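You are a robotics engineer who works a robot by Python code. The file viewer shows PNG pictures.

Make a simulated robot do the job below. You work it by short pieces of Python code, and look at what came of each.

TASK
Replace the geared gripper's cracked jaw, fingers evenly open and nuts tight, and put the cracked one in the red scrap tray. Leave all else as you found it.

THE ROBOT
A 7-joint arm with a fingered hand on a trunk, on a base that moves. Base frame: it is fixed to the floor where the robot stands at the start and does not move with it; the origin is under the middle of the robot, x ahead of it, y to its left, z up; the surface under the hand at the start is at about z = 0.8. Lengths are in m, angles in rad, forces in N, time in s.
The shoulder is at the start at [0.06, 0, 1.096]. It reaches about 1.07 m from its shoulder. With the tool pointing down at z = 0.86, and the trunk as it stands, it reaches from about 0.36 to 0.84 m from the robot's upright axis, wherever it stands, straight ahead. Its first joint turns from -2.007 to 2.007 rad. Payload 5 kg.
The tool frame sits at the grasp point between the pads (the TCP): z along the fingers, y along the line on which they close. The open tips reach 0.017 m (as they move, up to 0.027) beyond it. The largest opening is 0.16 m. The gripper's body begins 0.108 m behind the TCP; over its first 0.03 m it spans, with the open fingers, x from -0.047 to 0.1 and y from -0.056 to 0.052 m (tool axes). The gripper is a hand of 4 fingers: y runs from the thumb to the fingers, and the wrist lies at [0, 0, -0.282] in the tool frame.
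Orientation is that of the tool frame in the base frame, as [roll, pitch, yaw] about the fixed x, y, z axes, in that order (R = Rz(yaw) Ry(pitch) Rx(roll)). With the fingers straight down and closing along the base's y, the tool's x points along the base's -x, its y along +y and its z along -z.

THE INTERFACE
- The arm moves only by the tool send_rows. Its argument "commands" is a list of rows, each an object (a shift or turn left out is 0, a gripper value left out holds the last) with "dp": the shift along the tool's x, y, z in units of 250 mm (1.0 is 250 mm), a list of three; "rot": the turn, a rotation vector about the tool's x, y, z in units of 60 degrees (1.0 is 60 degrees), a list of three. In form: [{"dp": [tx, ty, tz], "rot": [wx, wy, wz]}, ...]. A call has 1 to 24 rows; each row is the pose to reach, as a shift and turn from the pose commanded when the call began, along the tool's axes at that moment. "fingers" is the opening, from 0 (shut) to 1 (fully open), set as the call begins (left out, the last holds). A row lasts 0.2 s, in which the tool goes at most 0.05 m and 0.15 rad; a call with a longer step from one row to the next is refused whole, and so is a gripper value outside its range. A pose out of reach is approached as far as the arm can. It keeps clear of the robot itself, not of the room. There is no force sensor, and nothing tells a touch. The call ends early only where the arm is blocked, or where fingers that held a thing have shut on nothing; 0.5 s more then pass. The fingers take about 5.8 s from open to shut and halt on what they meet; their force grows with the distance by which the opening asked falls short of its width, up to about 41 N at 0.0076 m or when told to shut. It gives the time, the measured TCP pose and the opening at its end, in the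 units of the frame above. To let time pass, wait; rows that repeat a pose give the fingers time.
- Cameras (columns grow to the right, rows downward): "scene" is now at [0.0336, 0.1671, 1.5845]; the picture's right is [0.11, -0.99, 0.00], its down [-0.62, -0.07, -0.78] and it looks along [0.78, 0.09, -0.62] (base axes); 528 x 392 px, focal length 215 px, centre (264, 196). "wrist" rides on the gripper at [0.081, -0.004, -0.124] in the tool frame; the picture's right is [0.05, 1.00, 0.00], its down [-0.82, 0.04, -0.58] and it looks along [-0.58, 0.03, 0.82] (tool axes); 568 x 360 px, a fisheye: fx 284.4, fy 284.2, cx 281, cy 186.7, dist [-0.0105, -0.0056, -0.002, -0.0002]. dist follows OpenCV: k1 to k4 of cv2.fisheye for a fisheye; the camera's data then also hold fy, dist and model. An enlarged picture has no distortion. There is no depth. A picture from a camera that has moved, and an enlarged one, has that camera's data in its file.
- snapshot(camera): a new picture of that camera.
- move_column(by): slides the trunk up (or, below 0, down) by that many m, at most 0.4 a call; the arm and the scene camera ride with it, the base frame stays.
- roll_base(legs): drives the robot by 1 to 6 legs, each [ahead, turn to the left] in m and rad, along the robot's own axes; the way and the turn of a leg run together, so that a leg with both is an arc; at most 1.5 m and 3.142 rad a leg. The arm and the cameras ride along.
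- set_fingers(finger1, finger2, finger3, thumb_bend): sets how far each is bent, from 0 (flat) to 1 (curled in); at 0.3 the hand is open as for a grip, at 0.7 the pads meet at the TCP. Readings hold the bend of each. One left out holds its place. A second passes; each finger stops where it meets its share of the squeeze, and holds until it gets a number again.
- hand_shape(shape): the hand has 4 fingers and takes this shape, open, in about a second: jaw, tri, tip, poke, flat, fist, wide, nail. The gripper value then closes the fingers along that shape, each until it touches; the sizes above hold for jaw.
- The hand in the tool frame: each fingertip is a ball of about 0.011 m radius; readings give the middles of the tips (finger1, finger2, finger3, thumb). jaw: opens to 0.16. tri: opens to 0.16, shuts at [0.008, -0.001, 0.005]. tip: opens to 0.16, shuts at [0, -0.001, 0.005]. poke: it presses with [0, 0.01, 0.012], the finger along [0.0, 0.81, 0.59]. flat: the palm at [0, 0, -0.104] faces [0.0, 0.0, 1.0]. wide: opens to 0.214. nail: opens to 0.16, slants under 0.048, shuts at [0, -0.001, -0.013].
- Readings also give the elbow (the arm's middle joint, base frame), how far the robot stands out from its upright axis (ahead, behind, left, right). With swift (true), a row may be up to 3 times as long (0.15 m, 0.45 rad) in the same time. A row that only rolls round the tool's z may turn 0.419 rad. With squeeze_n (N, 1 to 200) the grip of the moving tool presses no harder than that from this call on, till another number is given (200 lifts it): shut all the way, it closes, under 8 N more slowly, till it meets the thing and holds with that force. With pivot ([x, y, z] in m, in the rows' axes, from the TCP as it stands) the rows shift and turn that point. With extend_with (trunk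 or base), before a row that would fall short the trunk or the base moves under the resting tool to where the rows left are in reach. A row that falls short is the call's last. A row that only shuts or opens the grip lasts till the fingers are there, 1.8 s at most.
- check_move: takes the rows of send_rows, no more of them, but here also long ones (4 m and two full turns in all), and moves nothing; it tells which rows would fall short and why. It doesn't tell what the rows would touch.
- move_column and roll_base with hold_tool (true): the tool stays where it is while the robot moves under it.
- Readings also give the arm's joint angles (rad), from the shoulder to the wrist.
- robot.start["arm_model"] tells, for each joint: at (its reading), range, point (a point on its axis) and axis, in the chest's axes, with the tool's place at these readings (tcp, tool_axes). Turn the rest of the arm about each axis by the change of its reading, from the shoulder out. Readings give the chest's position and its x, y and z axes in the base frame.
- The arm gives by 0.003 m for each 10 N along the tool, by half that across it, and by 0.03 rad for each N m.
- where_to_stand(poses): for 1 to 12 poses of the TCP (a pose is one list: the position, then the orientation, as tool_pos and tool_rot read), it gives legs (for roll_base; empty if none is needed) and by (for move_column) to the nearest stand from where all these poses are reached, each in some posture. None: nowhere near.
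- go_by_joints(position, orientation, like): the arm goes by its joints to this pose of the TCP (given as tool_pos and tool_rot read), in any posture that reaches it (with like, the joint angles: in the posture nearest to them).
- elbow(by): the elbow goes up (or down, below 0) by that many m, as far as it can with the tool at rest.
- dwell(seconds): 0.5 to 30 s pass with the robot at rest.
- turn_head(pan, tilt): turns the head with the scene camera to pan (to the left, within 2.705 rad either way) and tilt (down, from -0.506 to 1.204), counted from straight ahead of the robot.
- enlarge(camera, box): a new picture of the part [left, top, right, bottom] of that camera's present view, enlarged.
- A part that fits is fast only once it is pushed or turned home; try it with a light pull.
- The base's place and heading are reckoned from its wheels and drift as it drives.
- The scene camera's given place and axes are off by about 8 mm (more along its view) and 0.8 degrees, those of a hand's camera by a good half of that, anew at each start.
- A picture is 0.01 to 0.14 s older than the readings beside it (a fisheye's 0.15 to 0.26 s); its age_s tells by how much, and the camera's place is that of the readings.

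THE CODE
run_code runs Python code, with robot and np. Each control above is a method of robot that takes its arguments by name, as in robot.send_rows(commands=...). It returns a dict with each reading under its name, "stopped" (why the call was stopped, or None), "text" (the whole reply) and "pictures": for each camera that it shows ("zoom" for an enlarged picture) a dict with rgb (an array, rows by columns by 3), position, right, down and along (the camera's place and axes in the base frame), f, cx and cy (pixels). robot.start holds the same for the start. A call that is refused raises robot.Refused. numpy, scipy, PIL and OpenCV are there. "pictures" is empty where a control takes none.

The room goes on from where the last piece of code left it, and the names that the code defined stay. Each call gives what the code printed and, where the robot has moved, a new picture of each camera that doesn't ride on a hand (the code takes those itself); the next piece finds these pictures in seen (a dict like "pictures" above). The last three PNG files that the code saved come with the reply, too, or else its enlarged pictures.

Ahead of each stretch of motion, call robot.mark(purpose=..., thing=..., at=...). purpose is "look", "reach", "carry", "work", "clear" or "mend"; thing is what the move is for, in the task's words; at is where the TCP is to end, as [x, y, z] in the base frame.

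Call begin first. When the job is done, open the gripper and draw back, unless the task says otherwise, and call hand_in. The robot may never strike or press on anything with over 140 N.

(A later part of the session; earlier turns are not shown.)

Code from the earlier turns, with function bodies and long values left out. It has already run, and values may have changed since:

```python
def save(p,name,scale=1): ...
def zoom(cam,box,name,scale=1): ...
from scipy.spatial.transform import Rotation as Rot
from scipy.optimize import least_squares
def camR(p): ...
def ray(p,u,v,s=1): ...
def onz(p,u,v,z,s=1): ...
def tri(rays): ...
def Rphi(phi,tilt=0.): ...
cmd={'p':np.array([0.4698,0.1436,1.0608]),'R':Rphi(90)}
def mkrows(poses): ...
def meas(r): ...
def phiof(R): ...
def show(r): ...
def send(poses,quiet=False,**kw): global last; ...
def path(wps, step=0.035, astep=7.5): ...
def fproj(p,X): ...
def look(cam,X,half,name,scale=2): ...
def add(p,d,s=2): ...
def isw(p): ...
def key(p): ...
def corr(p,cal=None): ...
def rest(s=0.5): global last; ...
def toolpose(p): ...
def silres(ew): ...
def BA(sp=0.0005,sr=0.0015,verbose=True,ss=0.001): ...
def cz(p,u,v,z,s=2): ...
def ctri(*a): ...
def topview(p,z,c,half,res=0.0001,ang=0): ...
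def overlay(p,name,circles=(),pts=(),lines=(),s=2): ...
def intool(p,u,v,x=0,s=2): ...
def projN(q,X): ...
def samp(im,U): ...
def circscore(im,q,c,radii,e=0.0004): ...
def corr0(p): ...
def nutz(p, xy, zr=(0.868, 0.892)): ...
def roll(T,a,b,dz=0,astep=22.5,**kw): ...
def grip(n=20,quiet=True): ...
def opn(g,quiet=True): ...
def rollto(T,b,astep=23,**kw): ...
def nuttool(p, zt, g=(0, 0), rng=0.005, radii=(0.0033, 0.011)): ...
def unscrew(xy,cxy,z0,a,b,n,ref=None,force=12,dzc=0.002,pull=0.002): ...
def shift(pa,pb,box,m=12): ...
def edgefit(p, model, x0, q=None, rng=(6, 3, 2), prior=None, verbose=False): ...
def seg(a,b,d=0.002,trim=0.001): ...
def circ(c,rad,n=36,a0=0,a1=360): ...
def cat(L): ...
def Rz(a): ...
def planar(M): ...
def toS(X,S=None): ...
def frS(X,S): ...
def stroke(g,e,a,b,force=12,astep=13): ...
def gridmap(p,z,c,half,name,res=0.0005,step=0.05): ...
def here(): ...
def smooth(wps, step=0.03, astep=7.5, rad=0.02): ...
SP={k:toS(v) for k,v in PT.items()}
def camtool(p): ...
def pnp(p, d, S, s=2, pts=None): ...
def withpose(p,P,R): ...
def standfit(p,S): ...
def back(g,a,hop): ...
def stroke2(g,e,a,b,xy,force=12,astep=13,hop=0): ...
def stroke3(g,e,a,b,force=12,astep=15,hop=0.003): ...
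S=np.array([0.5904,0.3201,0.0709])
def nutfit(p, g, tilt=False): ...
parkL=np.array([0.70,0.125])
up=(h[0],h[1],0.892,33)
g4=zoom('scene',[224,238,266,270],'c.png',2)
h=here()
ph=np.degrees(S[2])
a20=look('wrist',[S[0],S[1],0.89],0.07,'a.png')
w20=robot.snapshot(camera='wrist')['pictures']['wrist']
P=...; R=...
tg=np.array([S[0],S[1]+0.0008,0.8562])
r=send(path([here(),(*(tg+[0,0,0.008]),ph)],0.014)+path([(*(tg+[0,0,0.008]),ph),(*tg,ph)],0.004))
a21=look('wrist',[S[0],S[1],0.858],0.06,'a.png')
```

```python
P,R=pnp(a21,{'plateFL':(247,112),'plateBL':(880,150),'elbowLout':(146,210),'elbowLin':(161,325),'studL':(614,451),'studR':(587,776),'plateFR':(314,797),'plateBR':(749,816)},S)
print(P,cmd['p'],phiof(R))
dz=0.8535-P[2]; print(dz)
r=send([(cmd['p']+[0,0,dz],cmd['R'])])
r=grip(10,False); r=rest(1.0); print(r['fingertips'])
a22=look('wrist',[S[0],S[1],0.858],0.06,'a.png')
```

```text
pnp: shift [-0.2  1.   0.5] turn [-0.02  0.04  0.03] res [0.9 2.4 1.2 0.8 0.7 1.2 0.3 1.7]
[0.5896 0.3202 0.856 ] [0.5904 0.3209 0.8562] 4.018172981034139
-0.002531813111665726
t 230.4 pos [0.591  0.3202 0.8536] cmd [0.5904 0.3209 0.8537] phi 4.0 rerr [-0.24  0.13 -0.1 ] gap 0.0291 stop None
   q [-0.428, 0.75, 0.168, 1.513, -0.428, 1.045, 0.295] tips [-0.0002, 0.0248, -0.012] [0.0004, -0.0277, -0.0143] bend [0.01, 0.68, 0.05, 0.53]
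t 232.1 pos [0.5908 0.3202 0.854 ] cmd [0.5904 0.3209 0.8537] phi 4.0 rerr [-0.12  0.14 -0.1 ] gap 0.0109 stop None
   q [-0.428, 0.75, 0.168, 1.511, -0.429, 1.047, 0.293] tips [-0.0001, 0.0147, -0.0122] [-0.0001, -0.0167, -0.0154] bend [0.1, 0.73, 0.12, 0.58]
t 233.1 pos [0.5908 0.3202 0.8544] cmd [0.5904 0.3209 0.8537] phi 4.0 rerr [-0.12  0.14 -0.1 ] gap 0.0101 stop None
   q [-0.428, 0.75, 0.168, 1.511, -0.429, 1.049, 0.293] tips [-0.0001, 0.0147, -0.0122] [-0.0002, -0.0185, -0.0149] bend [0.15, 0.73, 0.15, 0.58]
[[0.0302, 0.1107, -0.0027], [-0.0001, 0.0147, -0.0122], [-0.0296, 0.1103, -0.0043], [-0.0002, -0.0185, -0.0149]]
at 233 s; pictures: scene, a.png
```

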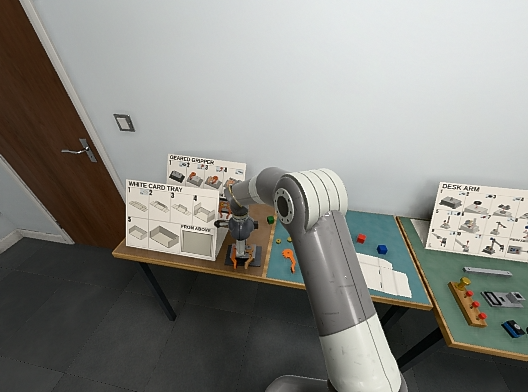

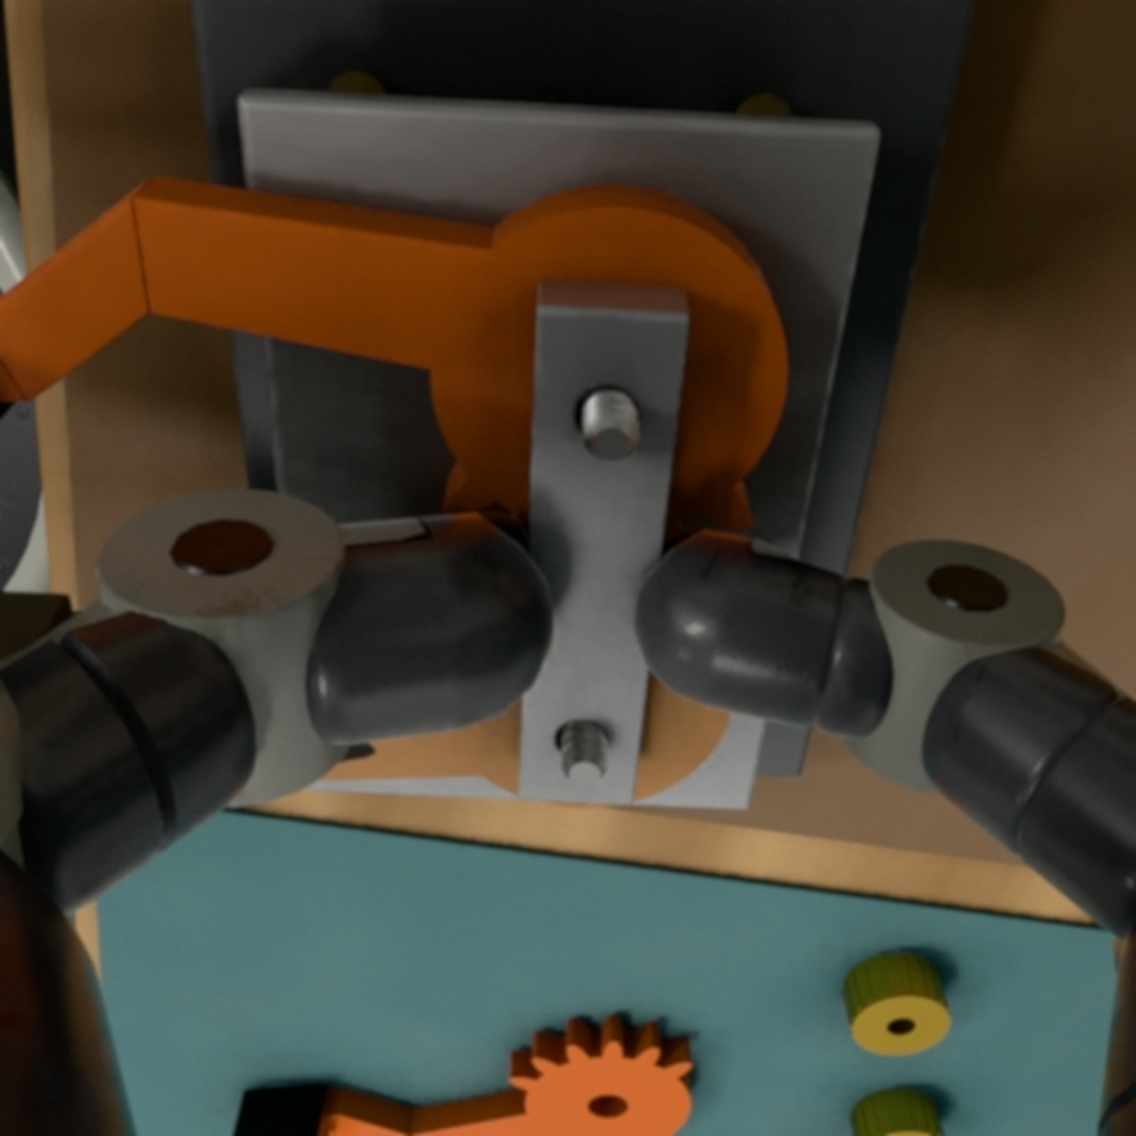

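```python
parkB=np.array([0.715,0.295])
robot.mark(purpose='carry',thing='bar over the jaws',at=[*parkB,0.802])
h=here(); r=send(path([h,(h[0],h[1],0.874,h[3])],0.003))
rest()
a23=look('wrist',[S[0],S[1],0.87],0.06,'a.png')
g5=zoom('scene',[224,238,266,270],'c.png',2); print(standfit(g5,S))
```

```text
t 234.7 pos [0.5906 0.3206 0.8733] cmd [0.5904 0.3209 0.874 ] phi 4.0 rerr [-0.12  0.14 -0.04] gap 0.0074 stop None
   q [-0.426, 0.724, 0.169, 1.504, -0.435, 1.087, 0.276] tips [-0.0003, 0.0133, -0.0107] [0.0005, -0.0171, -0.0139] bend [0.26, 0.73, 0.27, 0.59]
t 235.2 pos [0.5909 0.3205 0.8732] cmd [0.5904 0.3209 0.874 ] phi 4.0 rerr [-0.24  0.13 -0.1 ] gap 0.0073 stop None
   q [-0.426, 0.724, 0.169, 1.504, -0.435, 1.087, 0.276] tips [-0.0003, 0.0133, -0.0107] [0.0005, -0.0171, -0.0139] bend [0.26, 0.73, 0.27, 0.59]
(array([0.5906, 0.3203, 0.0673]), (132, 291))
at 235 s; pictures: scene, a.png, c.png
```

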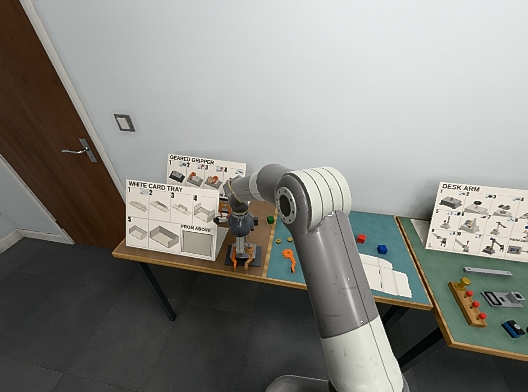

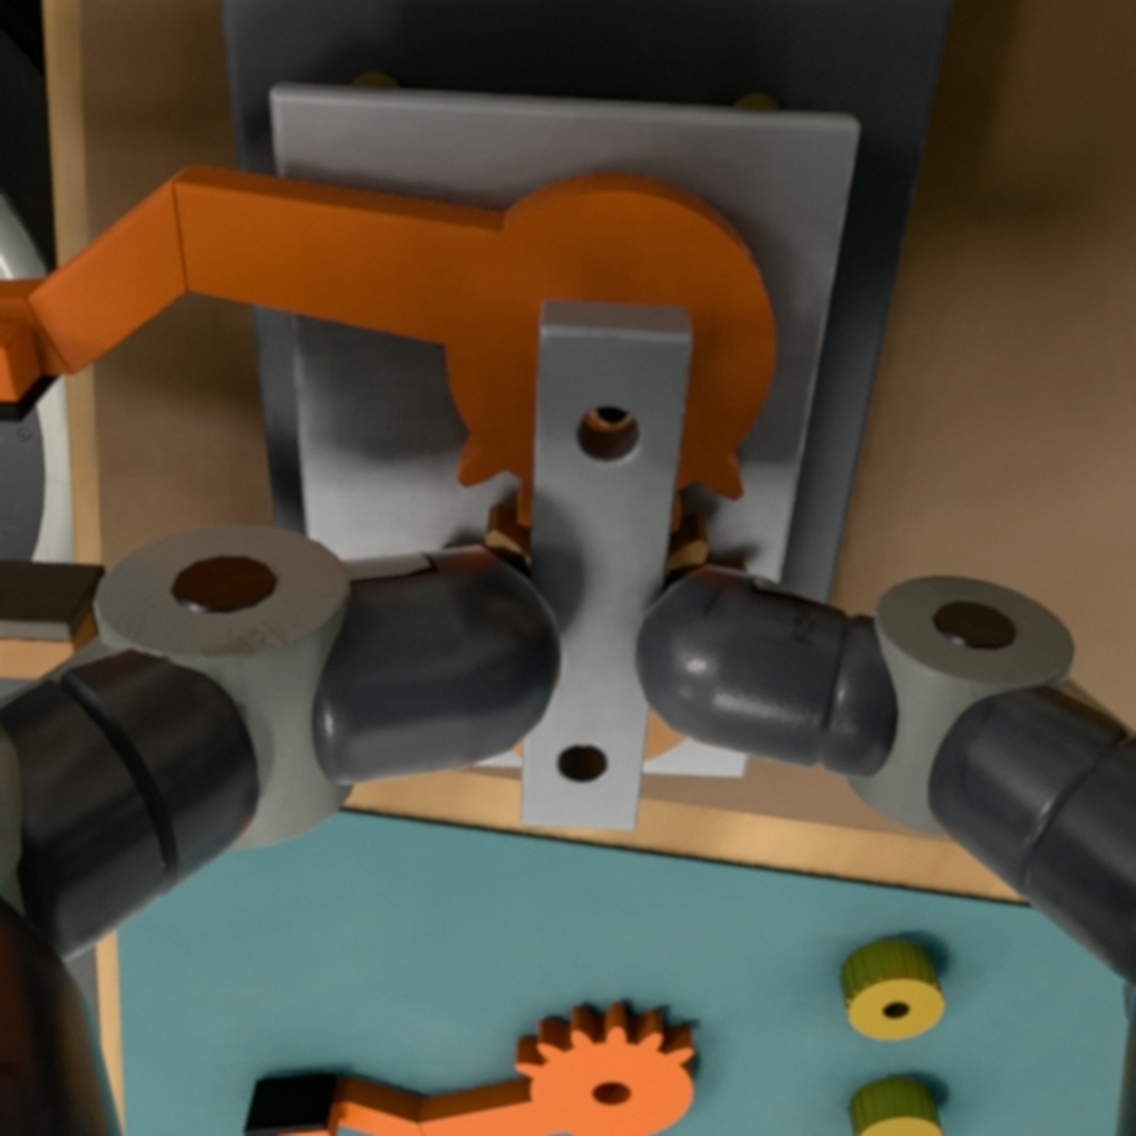

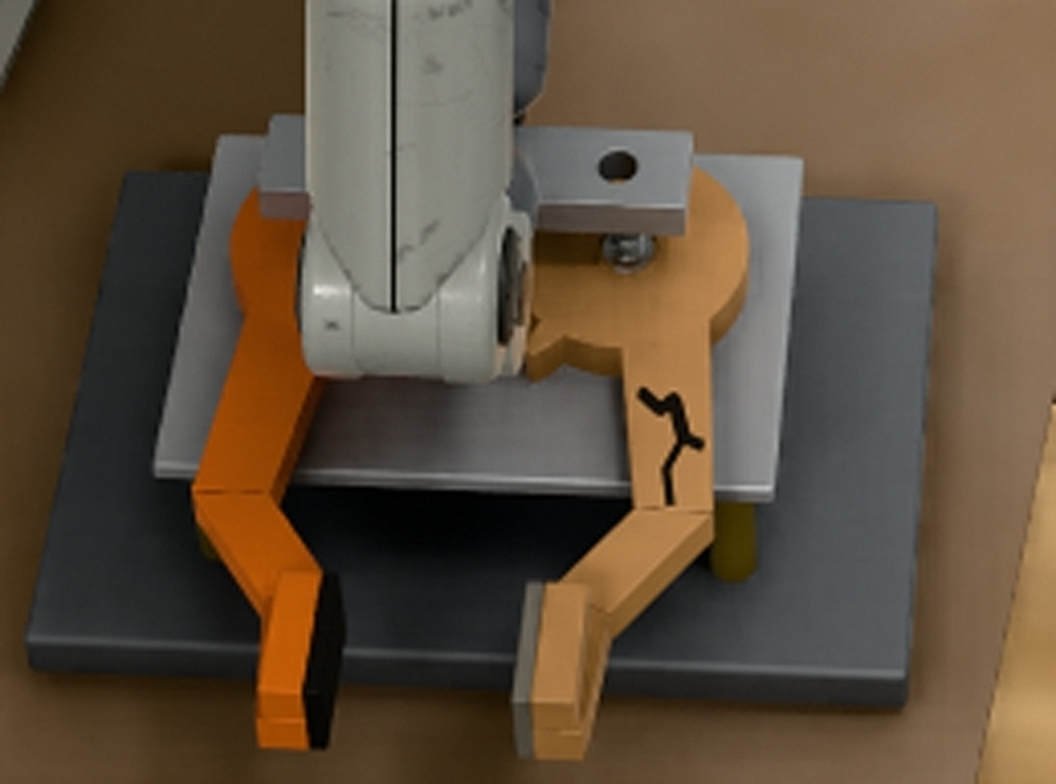

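```python
BAR=cat([seg((-0.036,-0.008,0),(0.036,-0.008,0)),seg((-0.036,0.008,0),(0.036,0.008,0)),seg((0.036,-0.008,0),(0.036,0.008,0),0.001),seg((-0.036,-0.008,0),(-0.036,0.008,0),0.001),circ((0.024,0,0),0.0034,24),circ((-0.024,0,0),0.0034,24)])
def rigid(M): return lambda x:(M[0]@Rot.from_rotvec(x[3:]).as_matrix().T+x[:3],M[1]@Rot.from_rotvec(x[3:]).as_matrix().T)
def pnp_obj(p,X,U,x0,prior=(1,1,1,0.05,0.1,1),s=2):
    q=camtool(p); X=np.array(X,float); U=np.array(U)/s; x0=np.array(x0,float)
    o=least_squares(lambda x:np.r_[(projN(q,X@Rot.from_rotvec(x[3:]).as_matrix().T+x[:3])-U).ravel(),(x-x0)/np.array(prior)],x0,x_scale=0.001); return o.x,np.abs(o.fun[:-6]).max().round(1)
BP=[(0.024,0,0),(-0.024,0,0),(0.036,-0.008,0),(0.036,0.008,0),(-0.036,-0.008,0),(-0.036,0.008,0)]
print(pnp_obj(a22,BP,[(607,414),(584,739),(537,307),(690,313),(518,799),(634,803)],(0,0,-0.008,0,0,0)))
xb,e=pnp_obj(a23,BP,[(608,434),(583,763),(540,328),(693,334),(521,824),(635,829)],(0,0,-0.008,0,0,0)); print(xb,e,edgefit(a23,rigid(BAR),xb,camtool(a23),rng=(3,2),prior=(1,1,1,0.05,0.1,1)))
parkB=np.array([0.725,0.295]); h=here()
robot.mark(purpose='carry',thing='bar over the jaws',at=[*parkB,0.804])
r=send(smooth([h,(h[0]+0.004,h[1],0.895,ph),(0.74,0.297,0.885,ph),(0.742,0.296,0.821,ph),(0.733,0.2955,0.8125,ph)],0.018,rad=0.012)); print(r['fingertips'])
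a24=look('wrist',cmd['p'],0.06,'a.png')
```

```text
(array([ 0.0003, -0.0005, -0.0078,  0.0084,  0.0173, -0.0058]), np.float64(1.0))
[-0.0002 -0.0009 -0.0034  0.0061  0.0128 -0.0012] 0.6 (array([ 0.    , -0.0011, -0.0039, -0.0023,  0.0094,  0.0019]), (114, 152))
t 238.7 pos [0.7343 0.2943 0.8131] cmd [0.733  0.2955 0.8125] phi 4.0 rerr [-0.24 -0.74 -0.1 ] gap 0.0073 stop None
   q [-0.344, 1.108, 0.162, 0.929, -0.534, 1.302, 0.058] tips [-0.0003, 0.0133, -0.0107] [0.0005, -0.0171, -0.0139] bend [0.25, 0.73, 0.26, 0.59]
[[0.0306, 0.0966, 0.0032], [-0.0003, 0.0133, -0.0107], [-0.0298, 0.0964, 0.0023], [0.0005, -0.0171, -0.0139]]
at 239 s; pictures: scene, a.png
```

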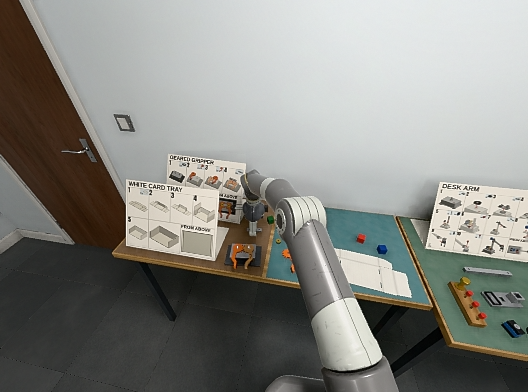

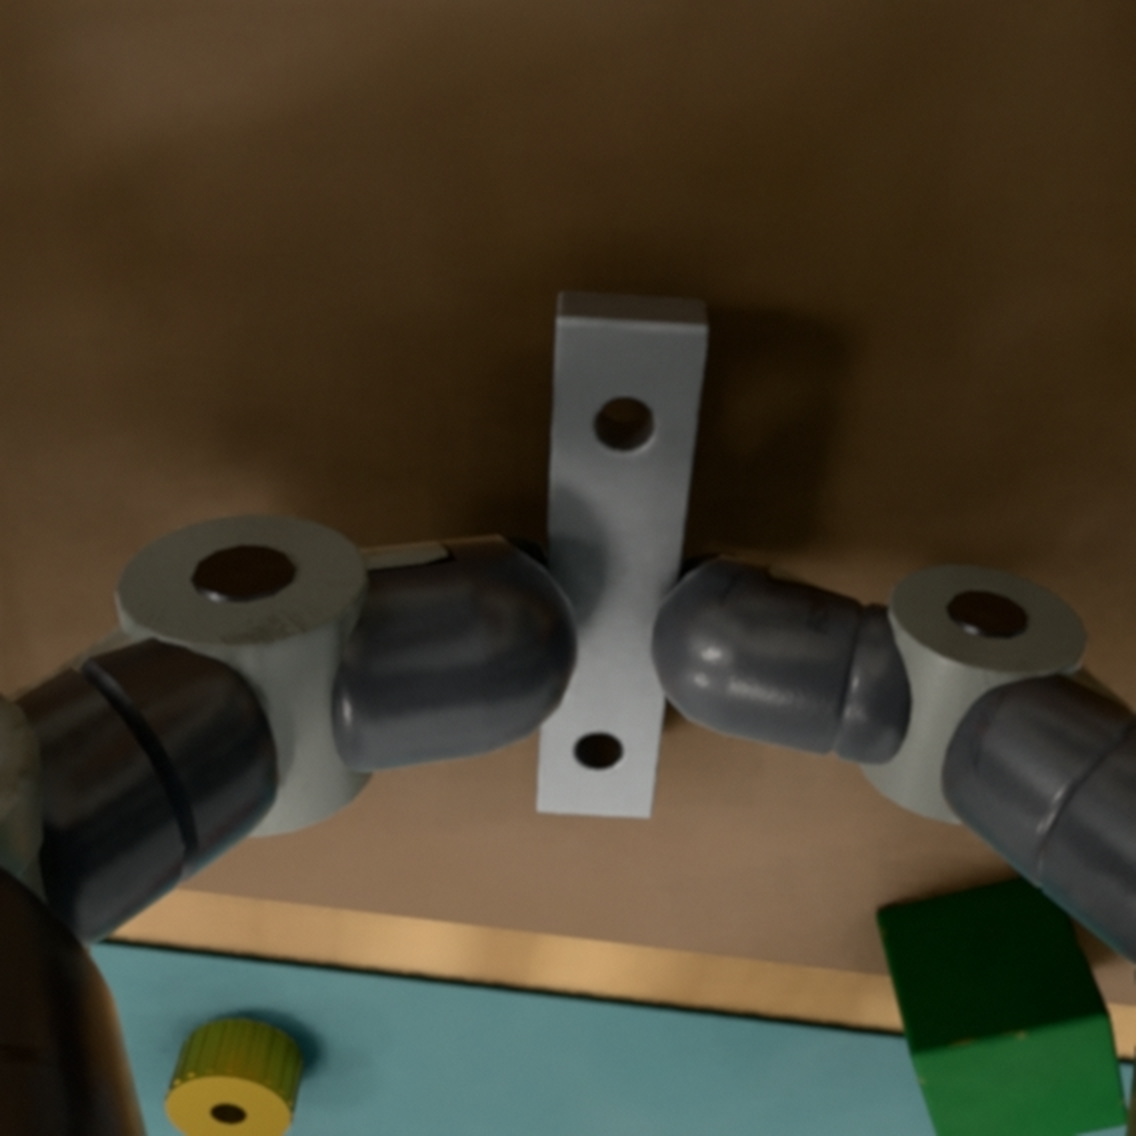

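```python
r=send(path([here(),(*parkB,0.8062,ph)],0.002)); print(r['fingertips'])
a25=look('wrist',cmd['p'],0.06,'a.png'); print(edgefit(a25,rigid(BAR),xb,camtool(a25),rng=(4,3,2),prior=(1,1,1,0.05,0.1,1)))
```

```text
t 240.2 pos [0.7279 0.2949 0.8097] cmd [0.725  0.295  0.8062] phi 3.9 rerr [-0.01 -1.53 -0.21] gap 0.0073 stop None
   q [-0.342, 1.082, 0.164, 0.993, -0.522, 1.239, 0.093] tips [-0.0003, 0.0133, -0.0107] [0.0005, -0.0171, -0.0139] bend [0.22, 0.73, 0.23, 0.59]
[[0.0301, 0.0996, 0.0026], [-0.0003, 0.0133, -0.0107], [-0.0303, 0.0996, 0.0013], [0.0005, -0.0171, -0.0139]]
(array([-0.0001, -0.0011, -0.0036, -0.0109,  0.007 ,  0.0004]), (117, 152))
at 240 s; pictures: scene, a.png
```

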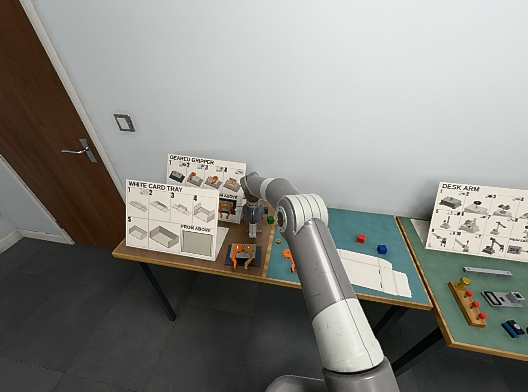

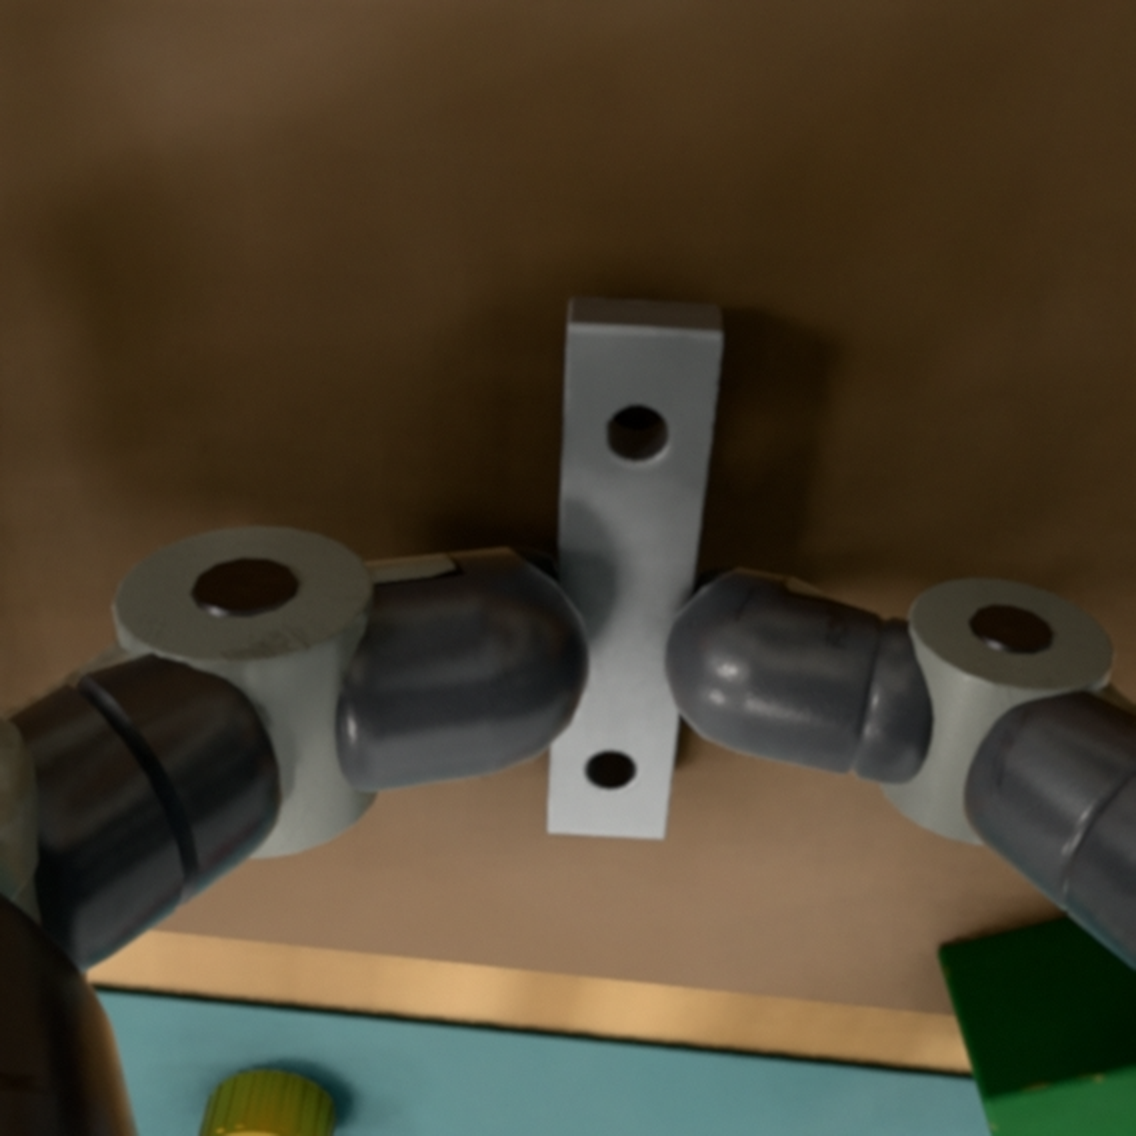

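```python
r=robot.set_fingers(finger1=0,finger3=0); last=r; show(r); print(r['fingertips'])
a26=look('wrist',cmd['p'],0.06,'a.png'); print(edgefit(a26,rigid(BAR),xb,camtool(a26),rng=(4,3,2),prior=(1,1,1,0.05,0.1,1)))
robot.mark(purpose='clear',thing='bar over the jaws',at=[*parkB,0.86])
r=opn(0.026,False); print(r['shape'],r['fingertips'])
a27=look('wrist',cmd['p'],0.06,'b.png')
g6=zoom('scene',[224,238,266,270],'c.png',2); print(standfit(g6,S))
```

```text
t 241.2 pos [0.726  0.2948 0.8068] cmd [0.725  0.295  0.8062] phi 3.9 rerr [-0.21 -0.34 -0.15] gap 0.1207 stop None
   q [-0.342, 1.098, 0.164, 0.972, -0.524, 1.271, 0.075] tips [-0.0003, 0.0133, -0.0107] [0.0005, -0.0171, -0.0139] bend [0.1, 0.73, 0.11, 0.59]
[[0.0301, 0.115, -0.0068], [-0.0003, 0.0133, -0.0107], [-0.0298, 0.1144, -0.0071], [0.0005, -0.0171, -0.0139]]
(array([-0.    , -0.001 , -0.0038, -0.013 ,  0.0091,  0.0005]), (113, 152))
t 242.8 pos [0.7261 0.2951 0.8066] cmd [0.725  0.295  0.8062] phi 4.0 rerr [-0.21 -0.28 -0.04] gap 0.0247 stop None
   q [-0.342, 1.1, 0.164, 0.969, -0.524, 1.276, 0.073] tips [-0.0002, 0.0223, -0.0115] [0.0001, -0.0258, -0.0139] bend [0.01, 0.69, 0.02, 0.54]
nail [[0.03, 0.1253, -0.0151], [-0.0002, 0.0223, -0.0115], [-0.0301, 0.124, -0.014], [0.0001, -0.0258, -0.0139]]
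(array([0.5903, 0.3198, 0.0674]), (175, 291))
at 243 s; pictures: scene, a.png, b.png, c.png
```

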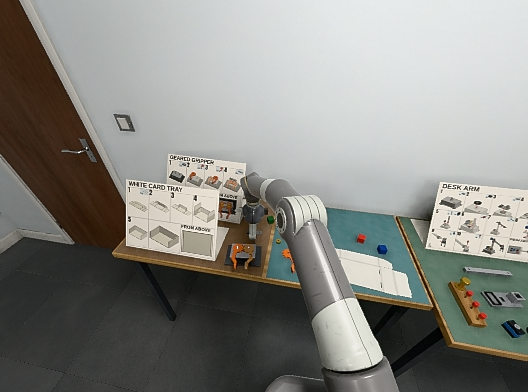

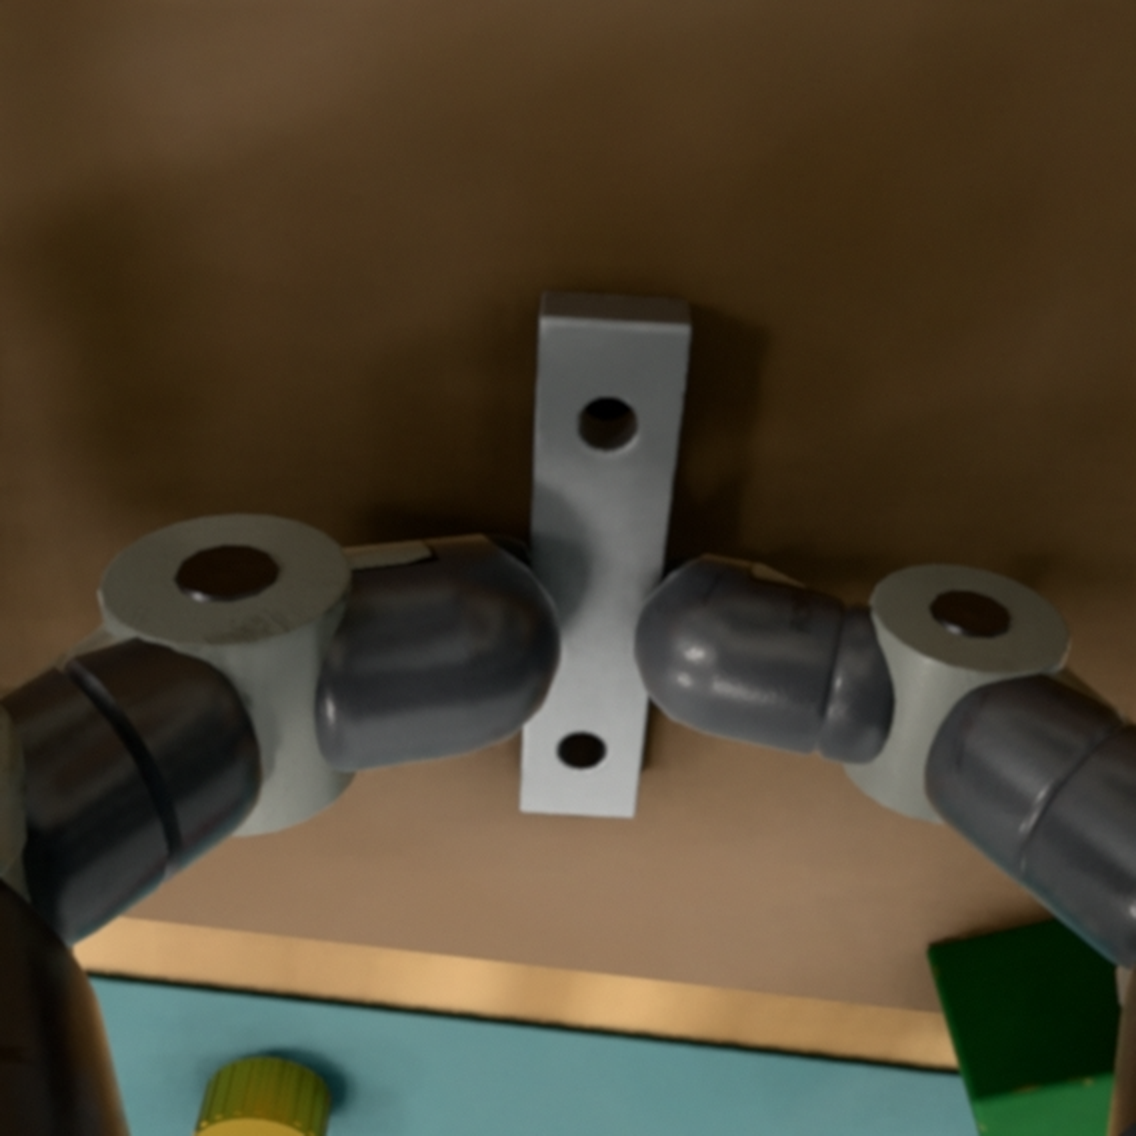

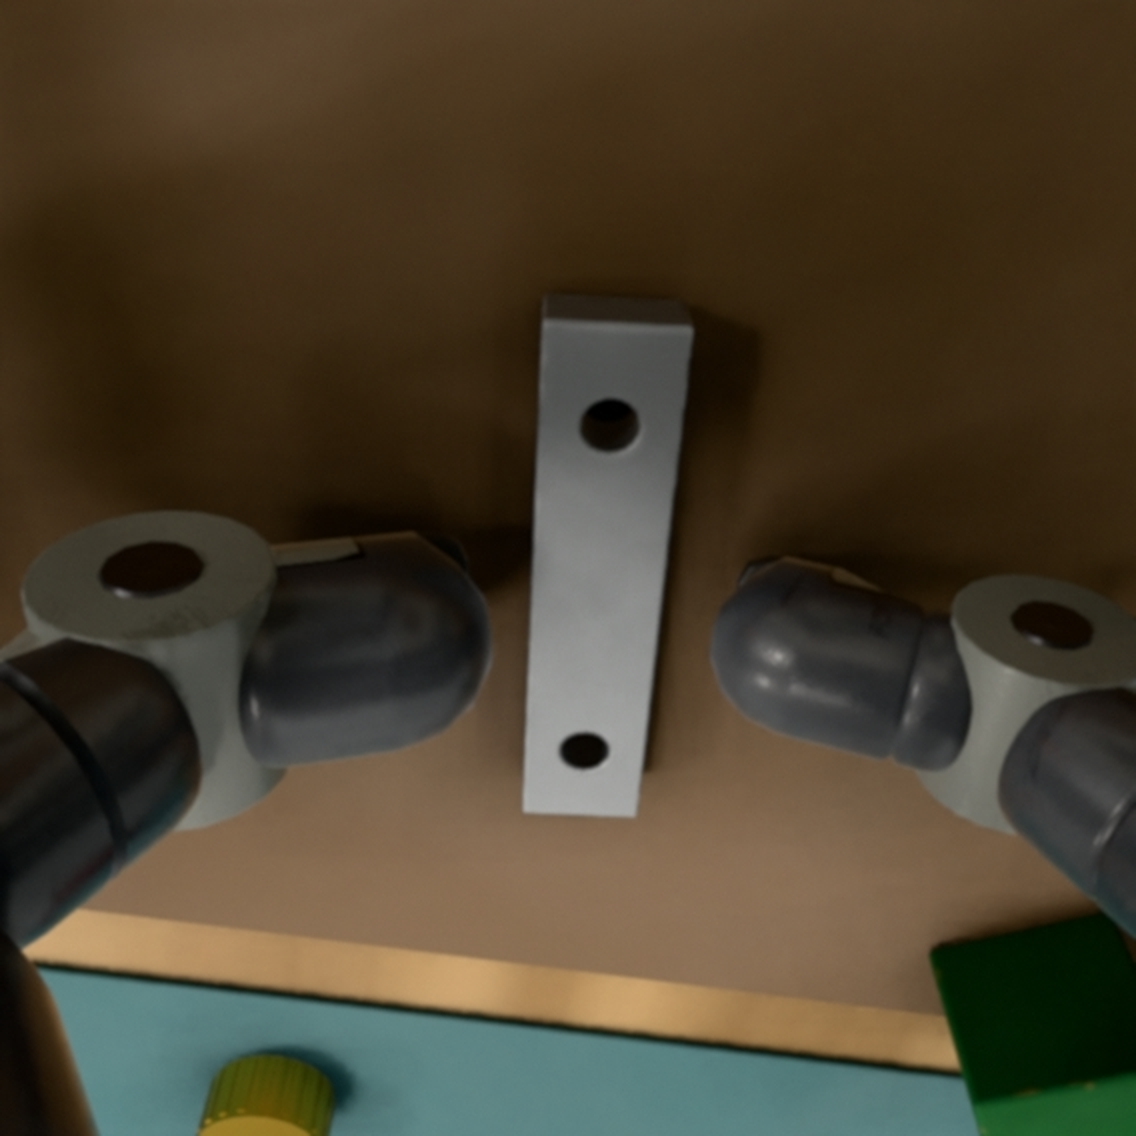

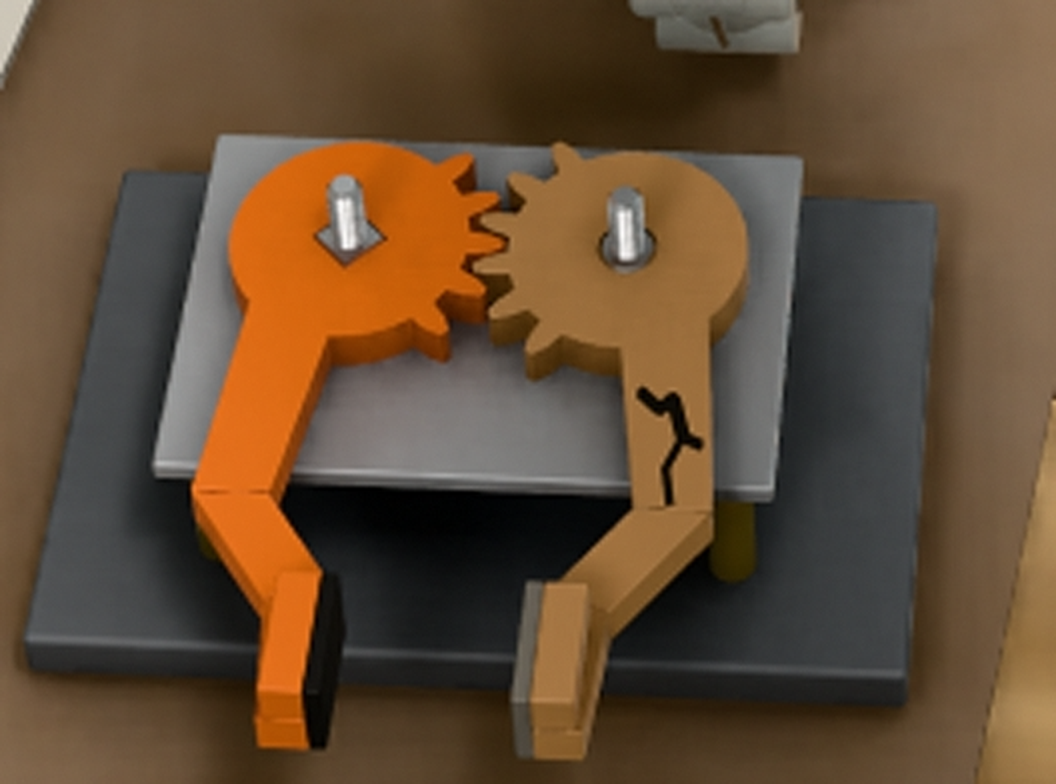

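```python
J=frS([-0.037,-0.0345,0.8455],S); phJ=ph+8-90; print(J,phJ)
robot.mark(purpose='reach',thing='cracked jaw',at=J.tolist())
h=here()
r=send(smooth([h,(h[0],h[1]-0.003,0.875,0),(0.64,0.28,0.905,-38),(J[0],J[1],0.895,phJ),(J[0],J[1],0.878,phJ)],0.025,8.3),fingers=0.025/0.16)
rest()
a28=look('wrist',[0.575,0.305,0.853],0.065,'a.png')
a28b=look('wrist',[0.59,0.315,0.853],0.04,'b.png')
```

```text
[0.5559 0.2831 0.8455] -77.93772923252246
t 246.1 pos [0.5564 0.2837 0.8778] cmd [0.5559 0.2831 0.878 ] phi -78.0 rerr [-0.03 -0.01 -0.03] gap 0.0248 stop None
   q [-0.609, 0.606, -0.12, 1.698, -0.169, 0.984, 1.548] tips [-0.0002, 0.0223, -0.0115] [0.0001, -0.0258, -0.0139] bend [0.01, 0.69, 0.02, 0.54]
t 246.6 pos [0.5564 0.2837 0.8776] cmd [0.5559 0.2831 0.878 ] phi -77.9 rerr [-0.05  0.05  0.08] gap 0.0248 stop None
   q [-0.609, 0.606, -0.12, 1.698, -0.169, 0.984, 1.546] tips [-0.0002, 0.0223, -0.0115] [0.0001, -0.0258, -0.0139] bend [0.01, 0.69, 0.02, 0.54]
at 247 s; pictures: scene, a.png, b.png
```

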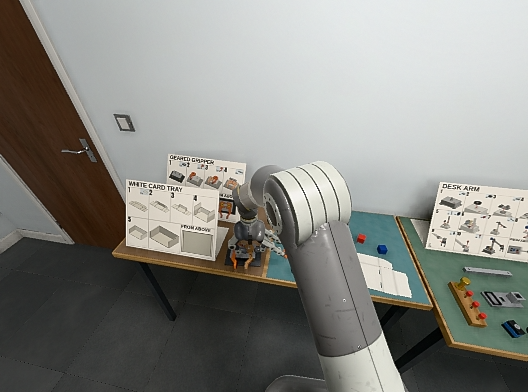

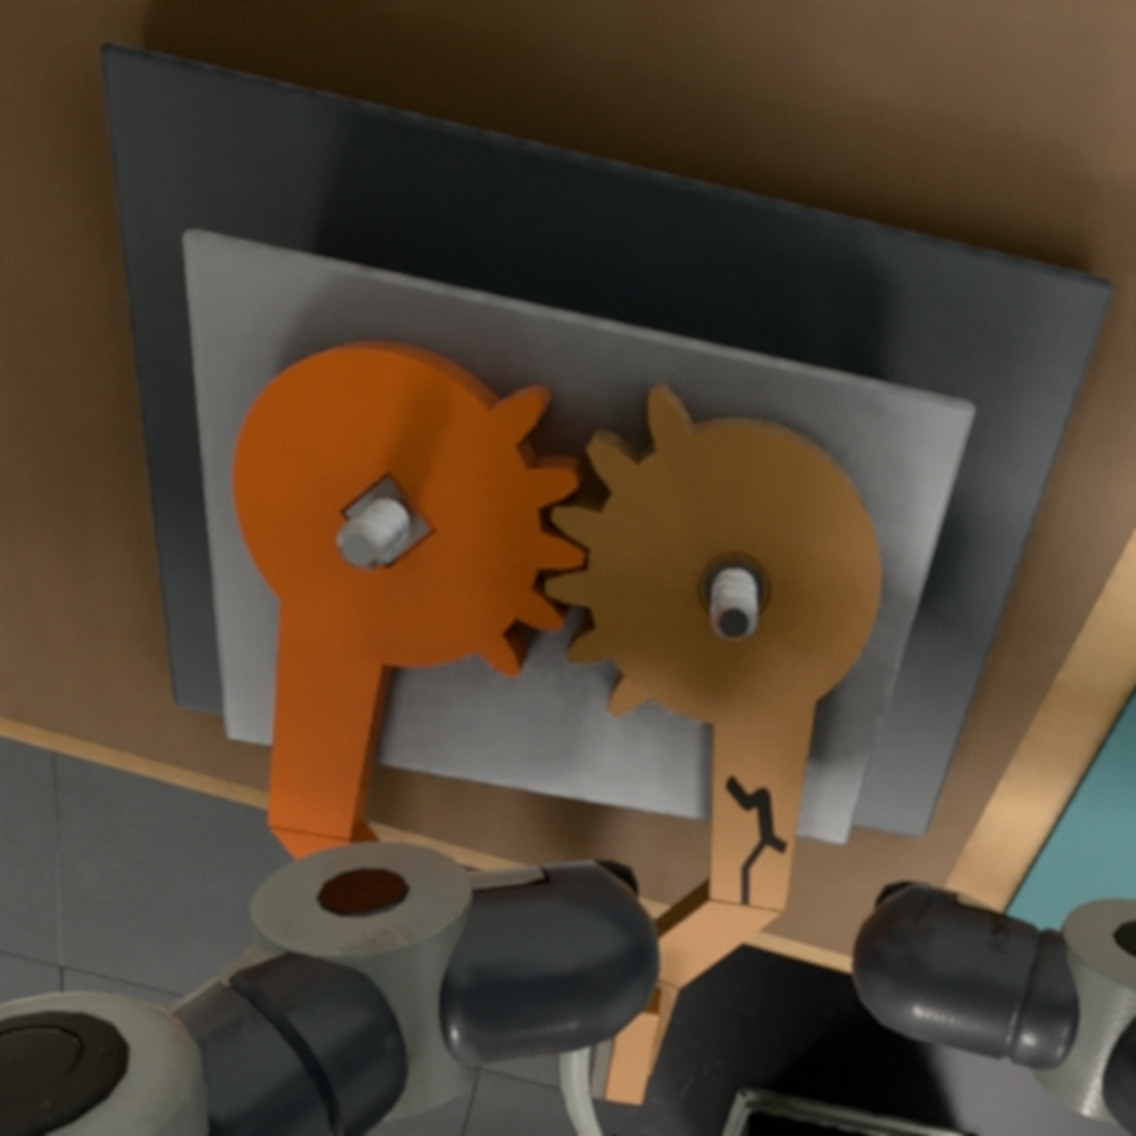

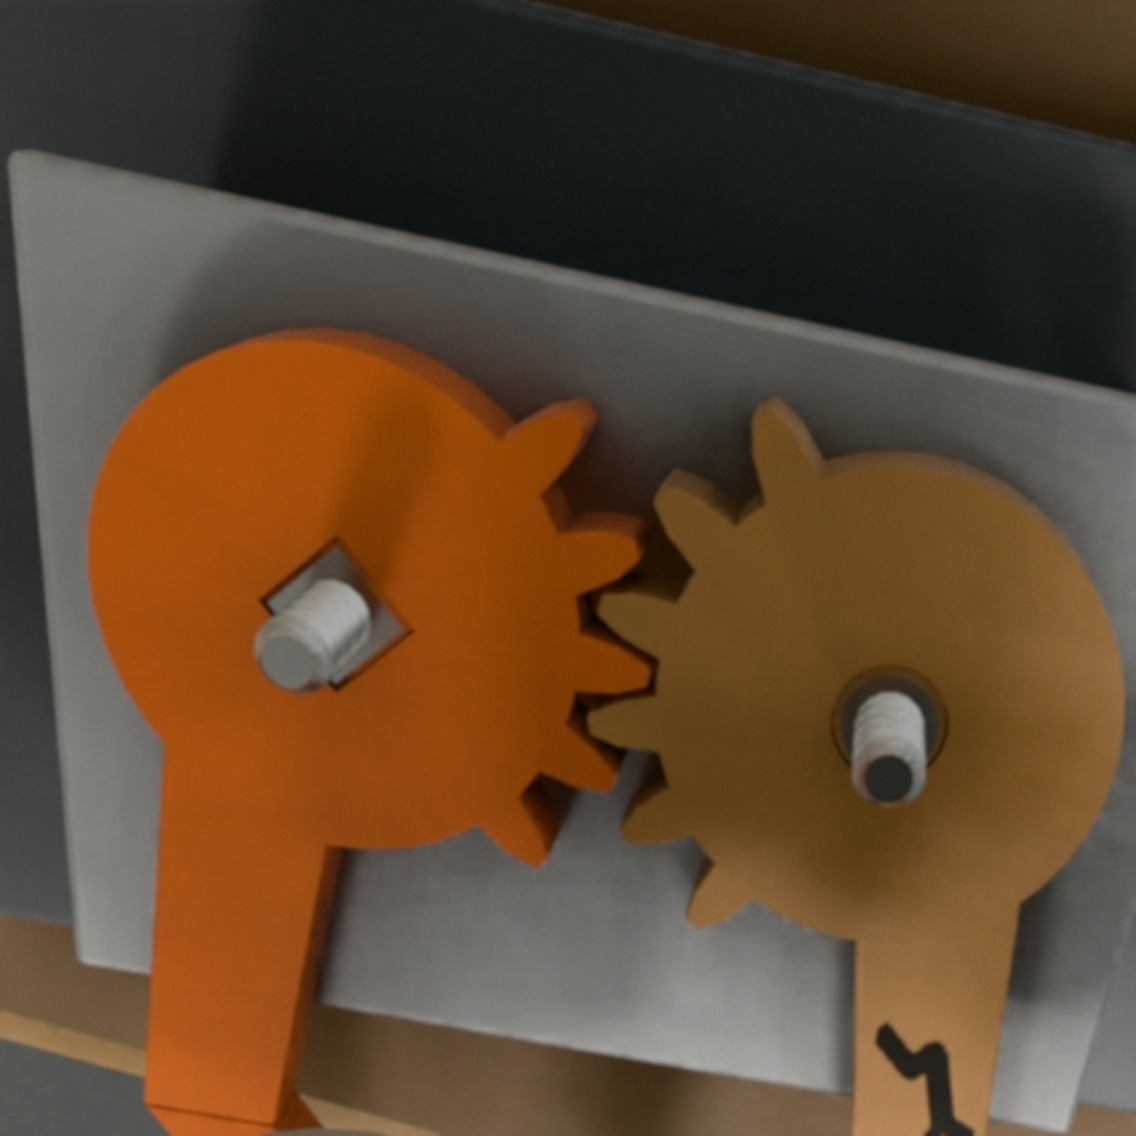

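```python
P,R=pnp(a28,{'plateBL':(182,232),'plateBR':(976,405),'plateFL':(226,739),'plateFR':(848,845),'elbowLout':(269,827),'elbowLin':(351,838),'elbowRin':(710,900),'elbowRout':(785,909),'studL':(360,546),'studR':(733,622),'crack':(768,839),'neckR':(713,723),'tipRtop':(642,1105)},S)
print(P,cmd['p'],phiof(R)); P28,R28=P,R
q=withpose(a28b,P,R); ZJ=0.8535
for k,u in {'t1':(766,405),'t2':(661,487),'t3':(597,605),'t4':(589,721),'t5':(623,834),'t6':(692,922),'neckRout':(1021,902),'neckRin':(857,940),'holeR':(890,721),
  'l1':(589,419),'l2':(640,548),'l3':(648,678),'l4':(611,783),'l5':(540,860),'neckLin':(327,846),'neckLout':(164,743),'sq1':(338,536),'sq2':(414,631),'sq3':(258,601)}.items():
    SP[k]=toS(onz(q,*u,ZJ,2),S); print(k,SP[k],np.hypot(SP[k][0],abs(SP[k][1])-0.024).round(4),np.degrees(np.arctan2(SP[k][1]+0.024,SP[k][0])).round(1))
q=withpose(a28,P,R)
for k,u in {'baseBL':(101,45),'baseBR':(1112,284),'baseFL':(174,704),'baseFR':(926,836)}.items(): print(k,toS(onz(q,*u,0.8123,2),S),SP[k])
tg=J-(P-cmd['p'])*[0.7,0.7,0]; tg[2]=0.8455; print(tg)
r=send(path([here(),(*(tg+[0,0,0.007]),phJ)],0.013)+path([(*(tg+[0,0,0.007]),phJ),(*tg,phJ)],0.0035))
rest()
a29=look('wrist',[0.575,0.30,0.853],0.062,'a.png')
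```

```text
pnp: shift [ 0.3 -0.4  0. ] turn [-0.   -0.   -0.18] res [1.1 0.8 0.5 0.8 0.1 0.5 1.1 0.8 1.6 0.7 0.2 1.1 0.1]
[0.5556 0.2827 0.8765] [0.5559 0.2831 0.878 ] -78.05656354389178
t1 [ 0.0225 -0.0096  0.8535] 0.0268 32.6
t2 [ 0.015  -0.002   0.8535] 0.0266 55.7
t3 [0.0048 0.0022 0.8535] 0.0223 79.6
t4 [-0.0051  0.002   0.8535] 0.0226 101.1
t5 [-0.0147 -0.002   0.8535] 0.0265 123.8
t6 [-0.022  -0.0093  0.8535] 0.0265 146.3
neckRout [-0.0141 -0.0393  0.8535] 0.0208 -132.8
neckRin [-0.0208 -0.0249  0.8535] 0.0208 -177.5
holeR [-0.     -0.024   0.8535] 0.0 -120.1
l1 [0.0189 0.0042 0.8535] 0.0273 56.2
l2 [ 0.01   -0.0009  0.8535] 0.0252 66.6
l3 [-0.0004 -0.0027  0.8535] 0.0213 91.1
l4 [-0.0102 -0.0004  0.8535] 0.0257 113.5
l5 [-0.0187  0.0053  0.8535] 0.0264 122.5
neckLin [-0.0211  0.0247  0.8535] 0.0211 113.4
neckLout [-0.0143  0.039   0.8535] 0.0207 102.7
sq1 [0.0062 0.0239 0.8535] 0.0062 82.7
sq2 [-0.0003  0.0174  0.8535] 0.0066 90.4
sq3 [-0.0004  0.0305  0.8535] 0.0066 90.4
baseBL [0.0443 0.0747 0.8123] [0.0436 0.0746 0.8133]
baseBR [ 0.0441 -0.0743  0.8123] [ 0.0447 -0.0744  0.8122]
baseFL [-0.0545  0.0751  0.8123] [-0.0545  0.0743  0.8131]
baseFR [-0.0545 -0.0747  0.8123] [-0.0545 -0.075   0.8119]
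[0.5562 0.2833 0.8455]
t 247.6 pos [0.5571 0.2829 0.8445] cmd [0.5562 0.2833 0.8455] phi -77.9 rerr [-0.05  0.05  0.08] gap 0.025 stop None
   q [-0.604, 0.656, -0.115, 1.71, -0.14, 0.913, 1.56] tips [-0.0002, 0.0223, -0.0115] [0.0001, -0.0258, -0.0139] bend [0.01, 0.69, 0.02, 0.54]
t 248.1 pos [0.5571 0.2832 0.8446] cmd [0.5562 0.2833 0.8455] phi -77.9 rerr [-0.05  0.05  0.08] gap 0.025 stop None
   q [-0.606, 0.654, -0.115, 1.71, -0.14, 0.913, 1.56] tips [-0.0002, 0.0223, -0.0115] [0.0001, -0.0258, -0.0139] bend [0.01, 0.69, 0.02, 0.54]
at 248 s; pictures: scene, a.png
```

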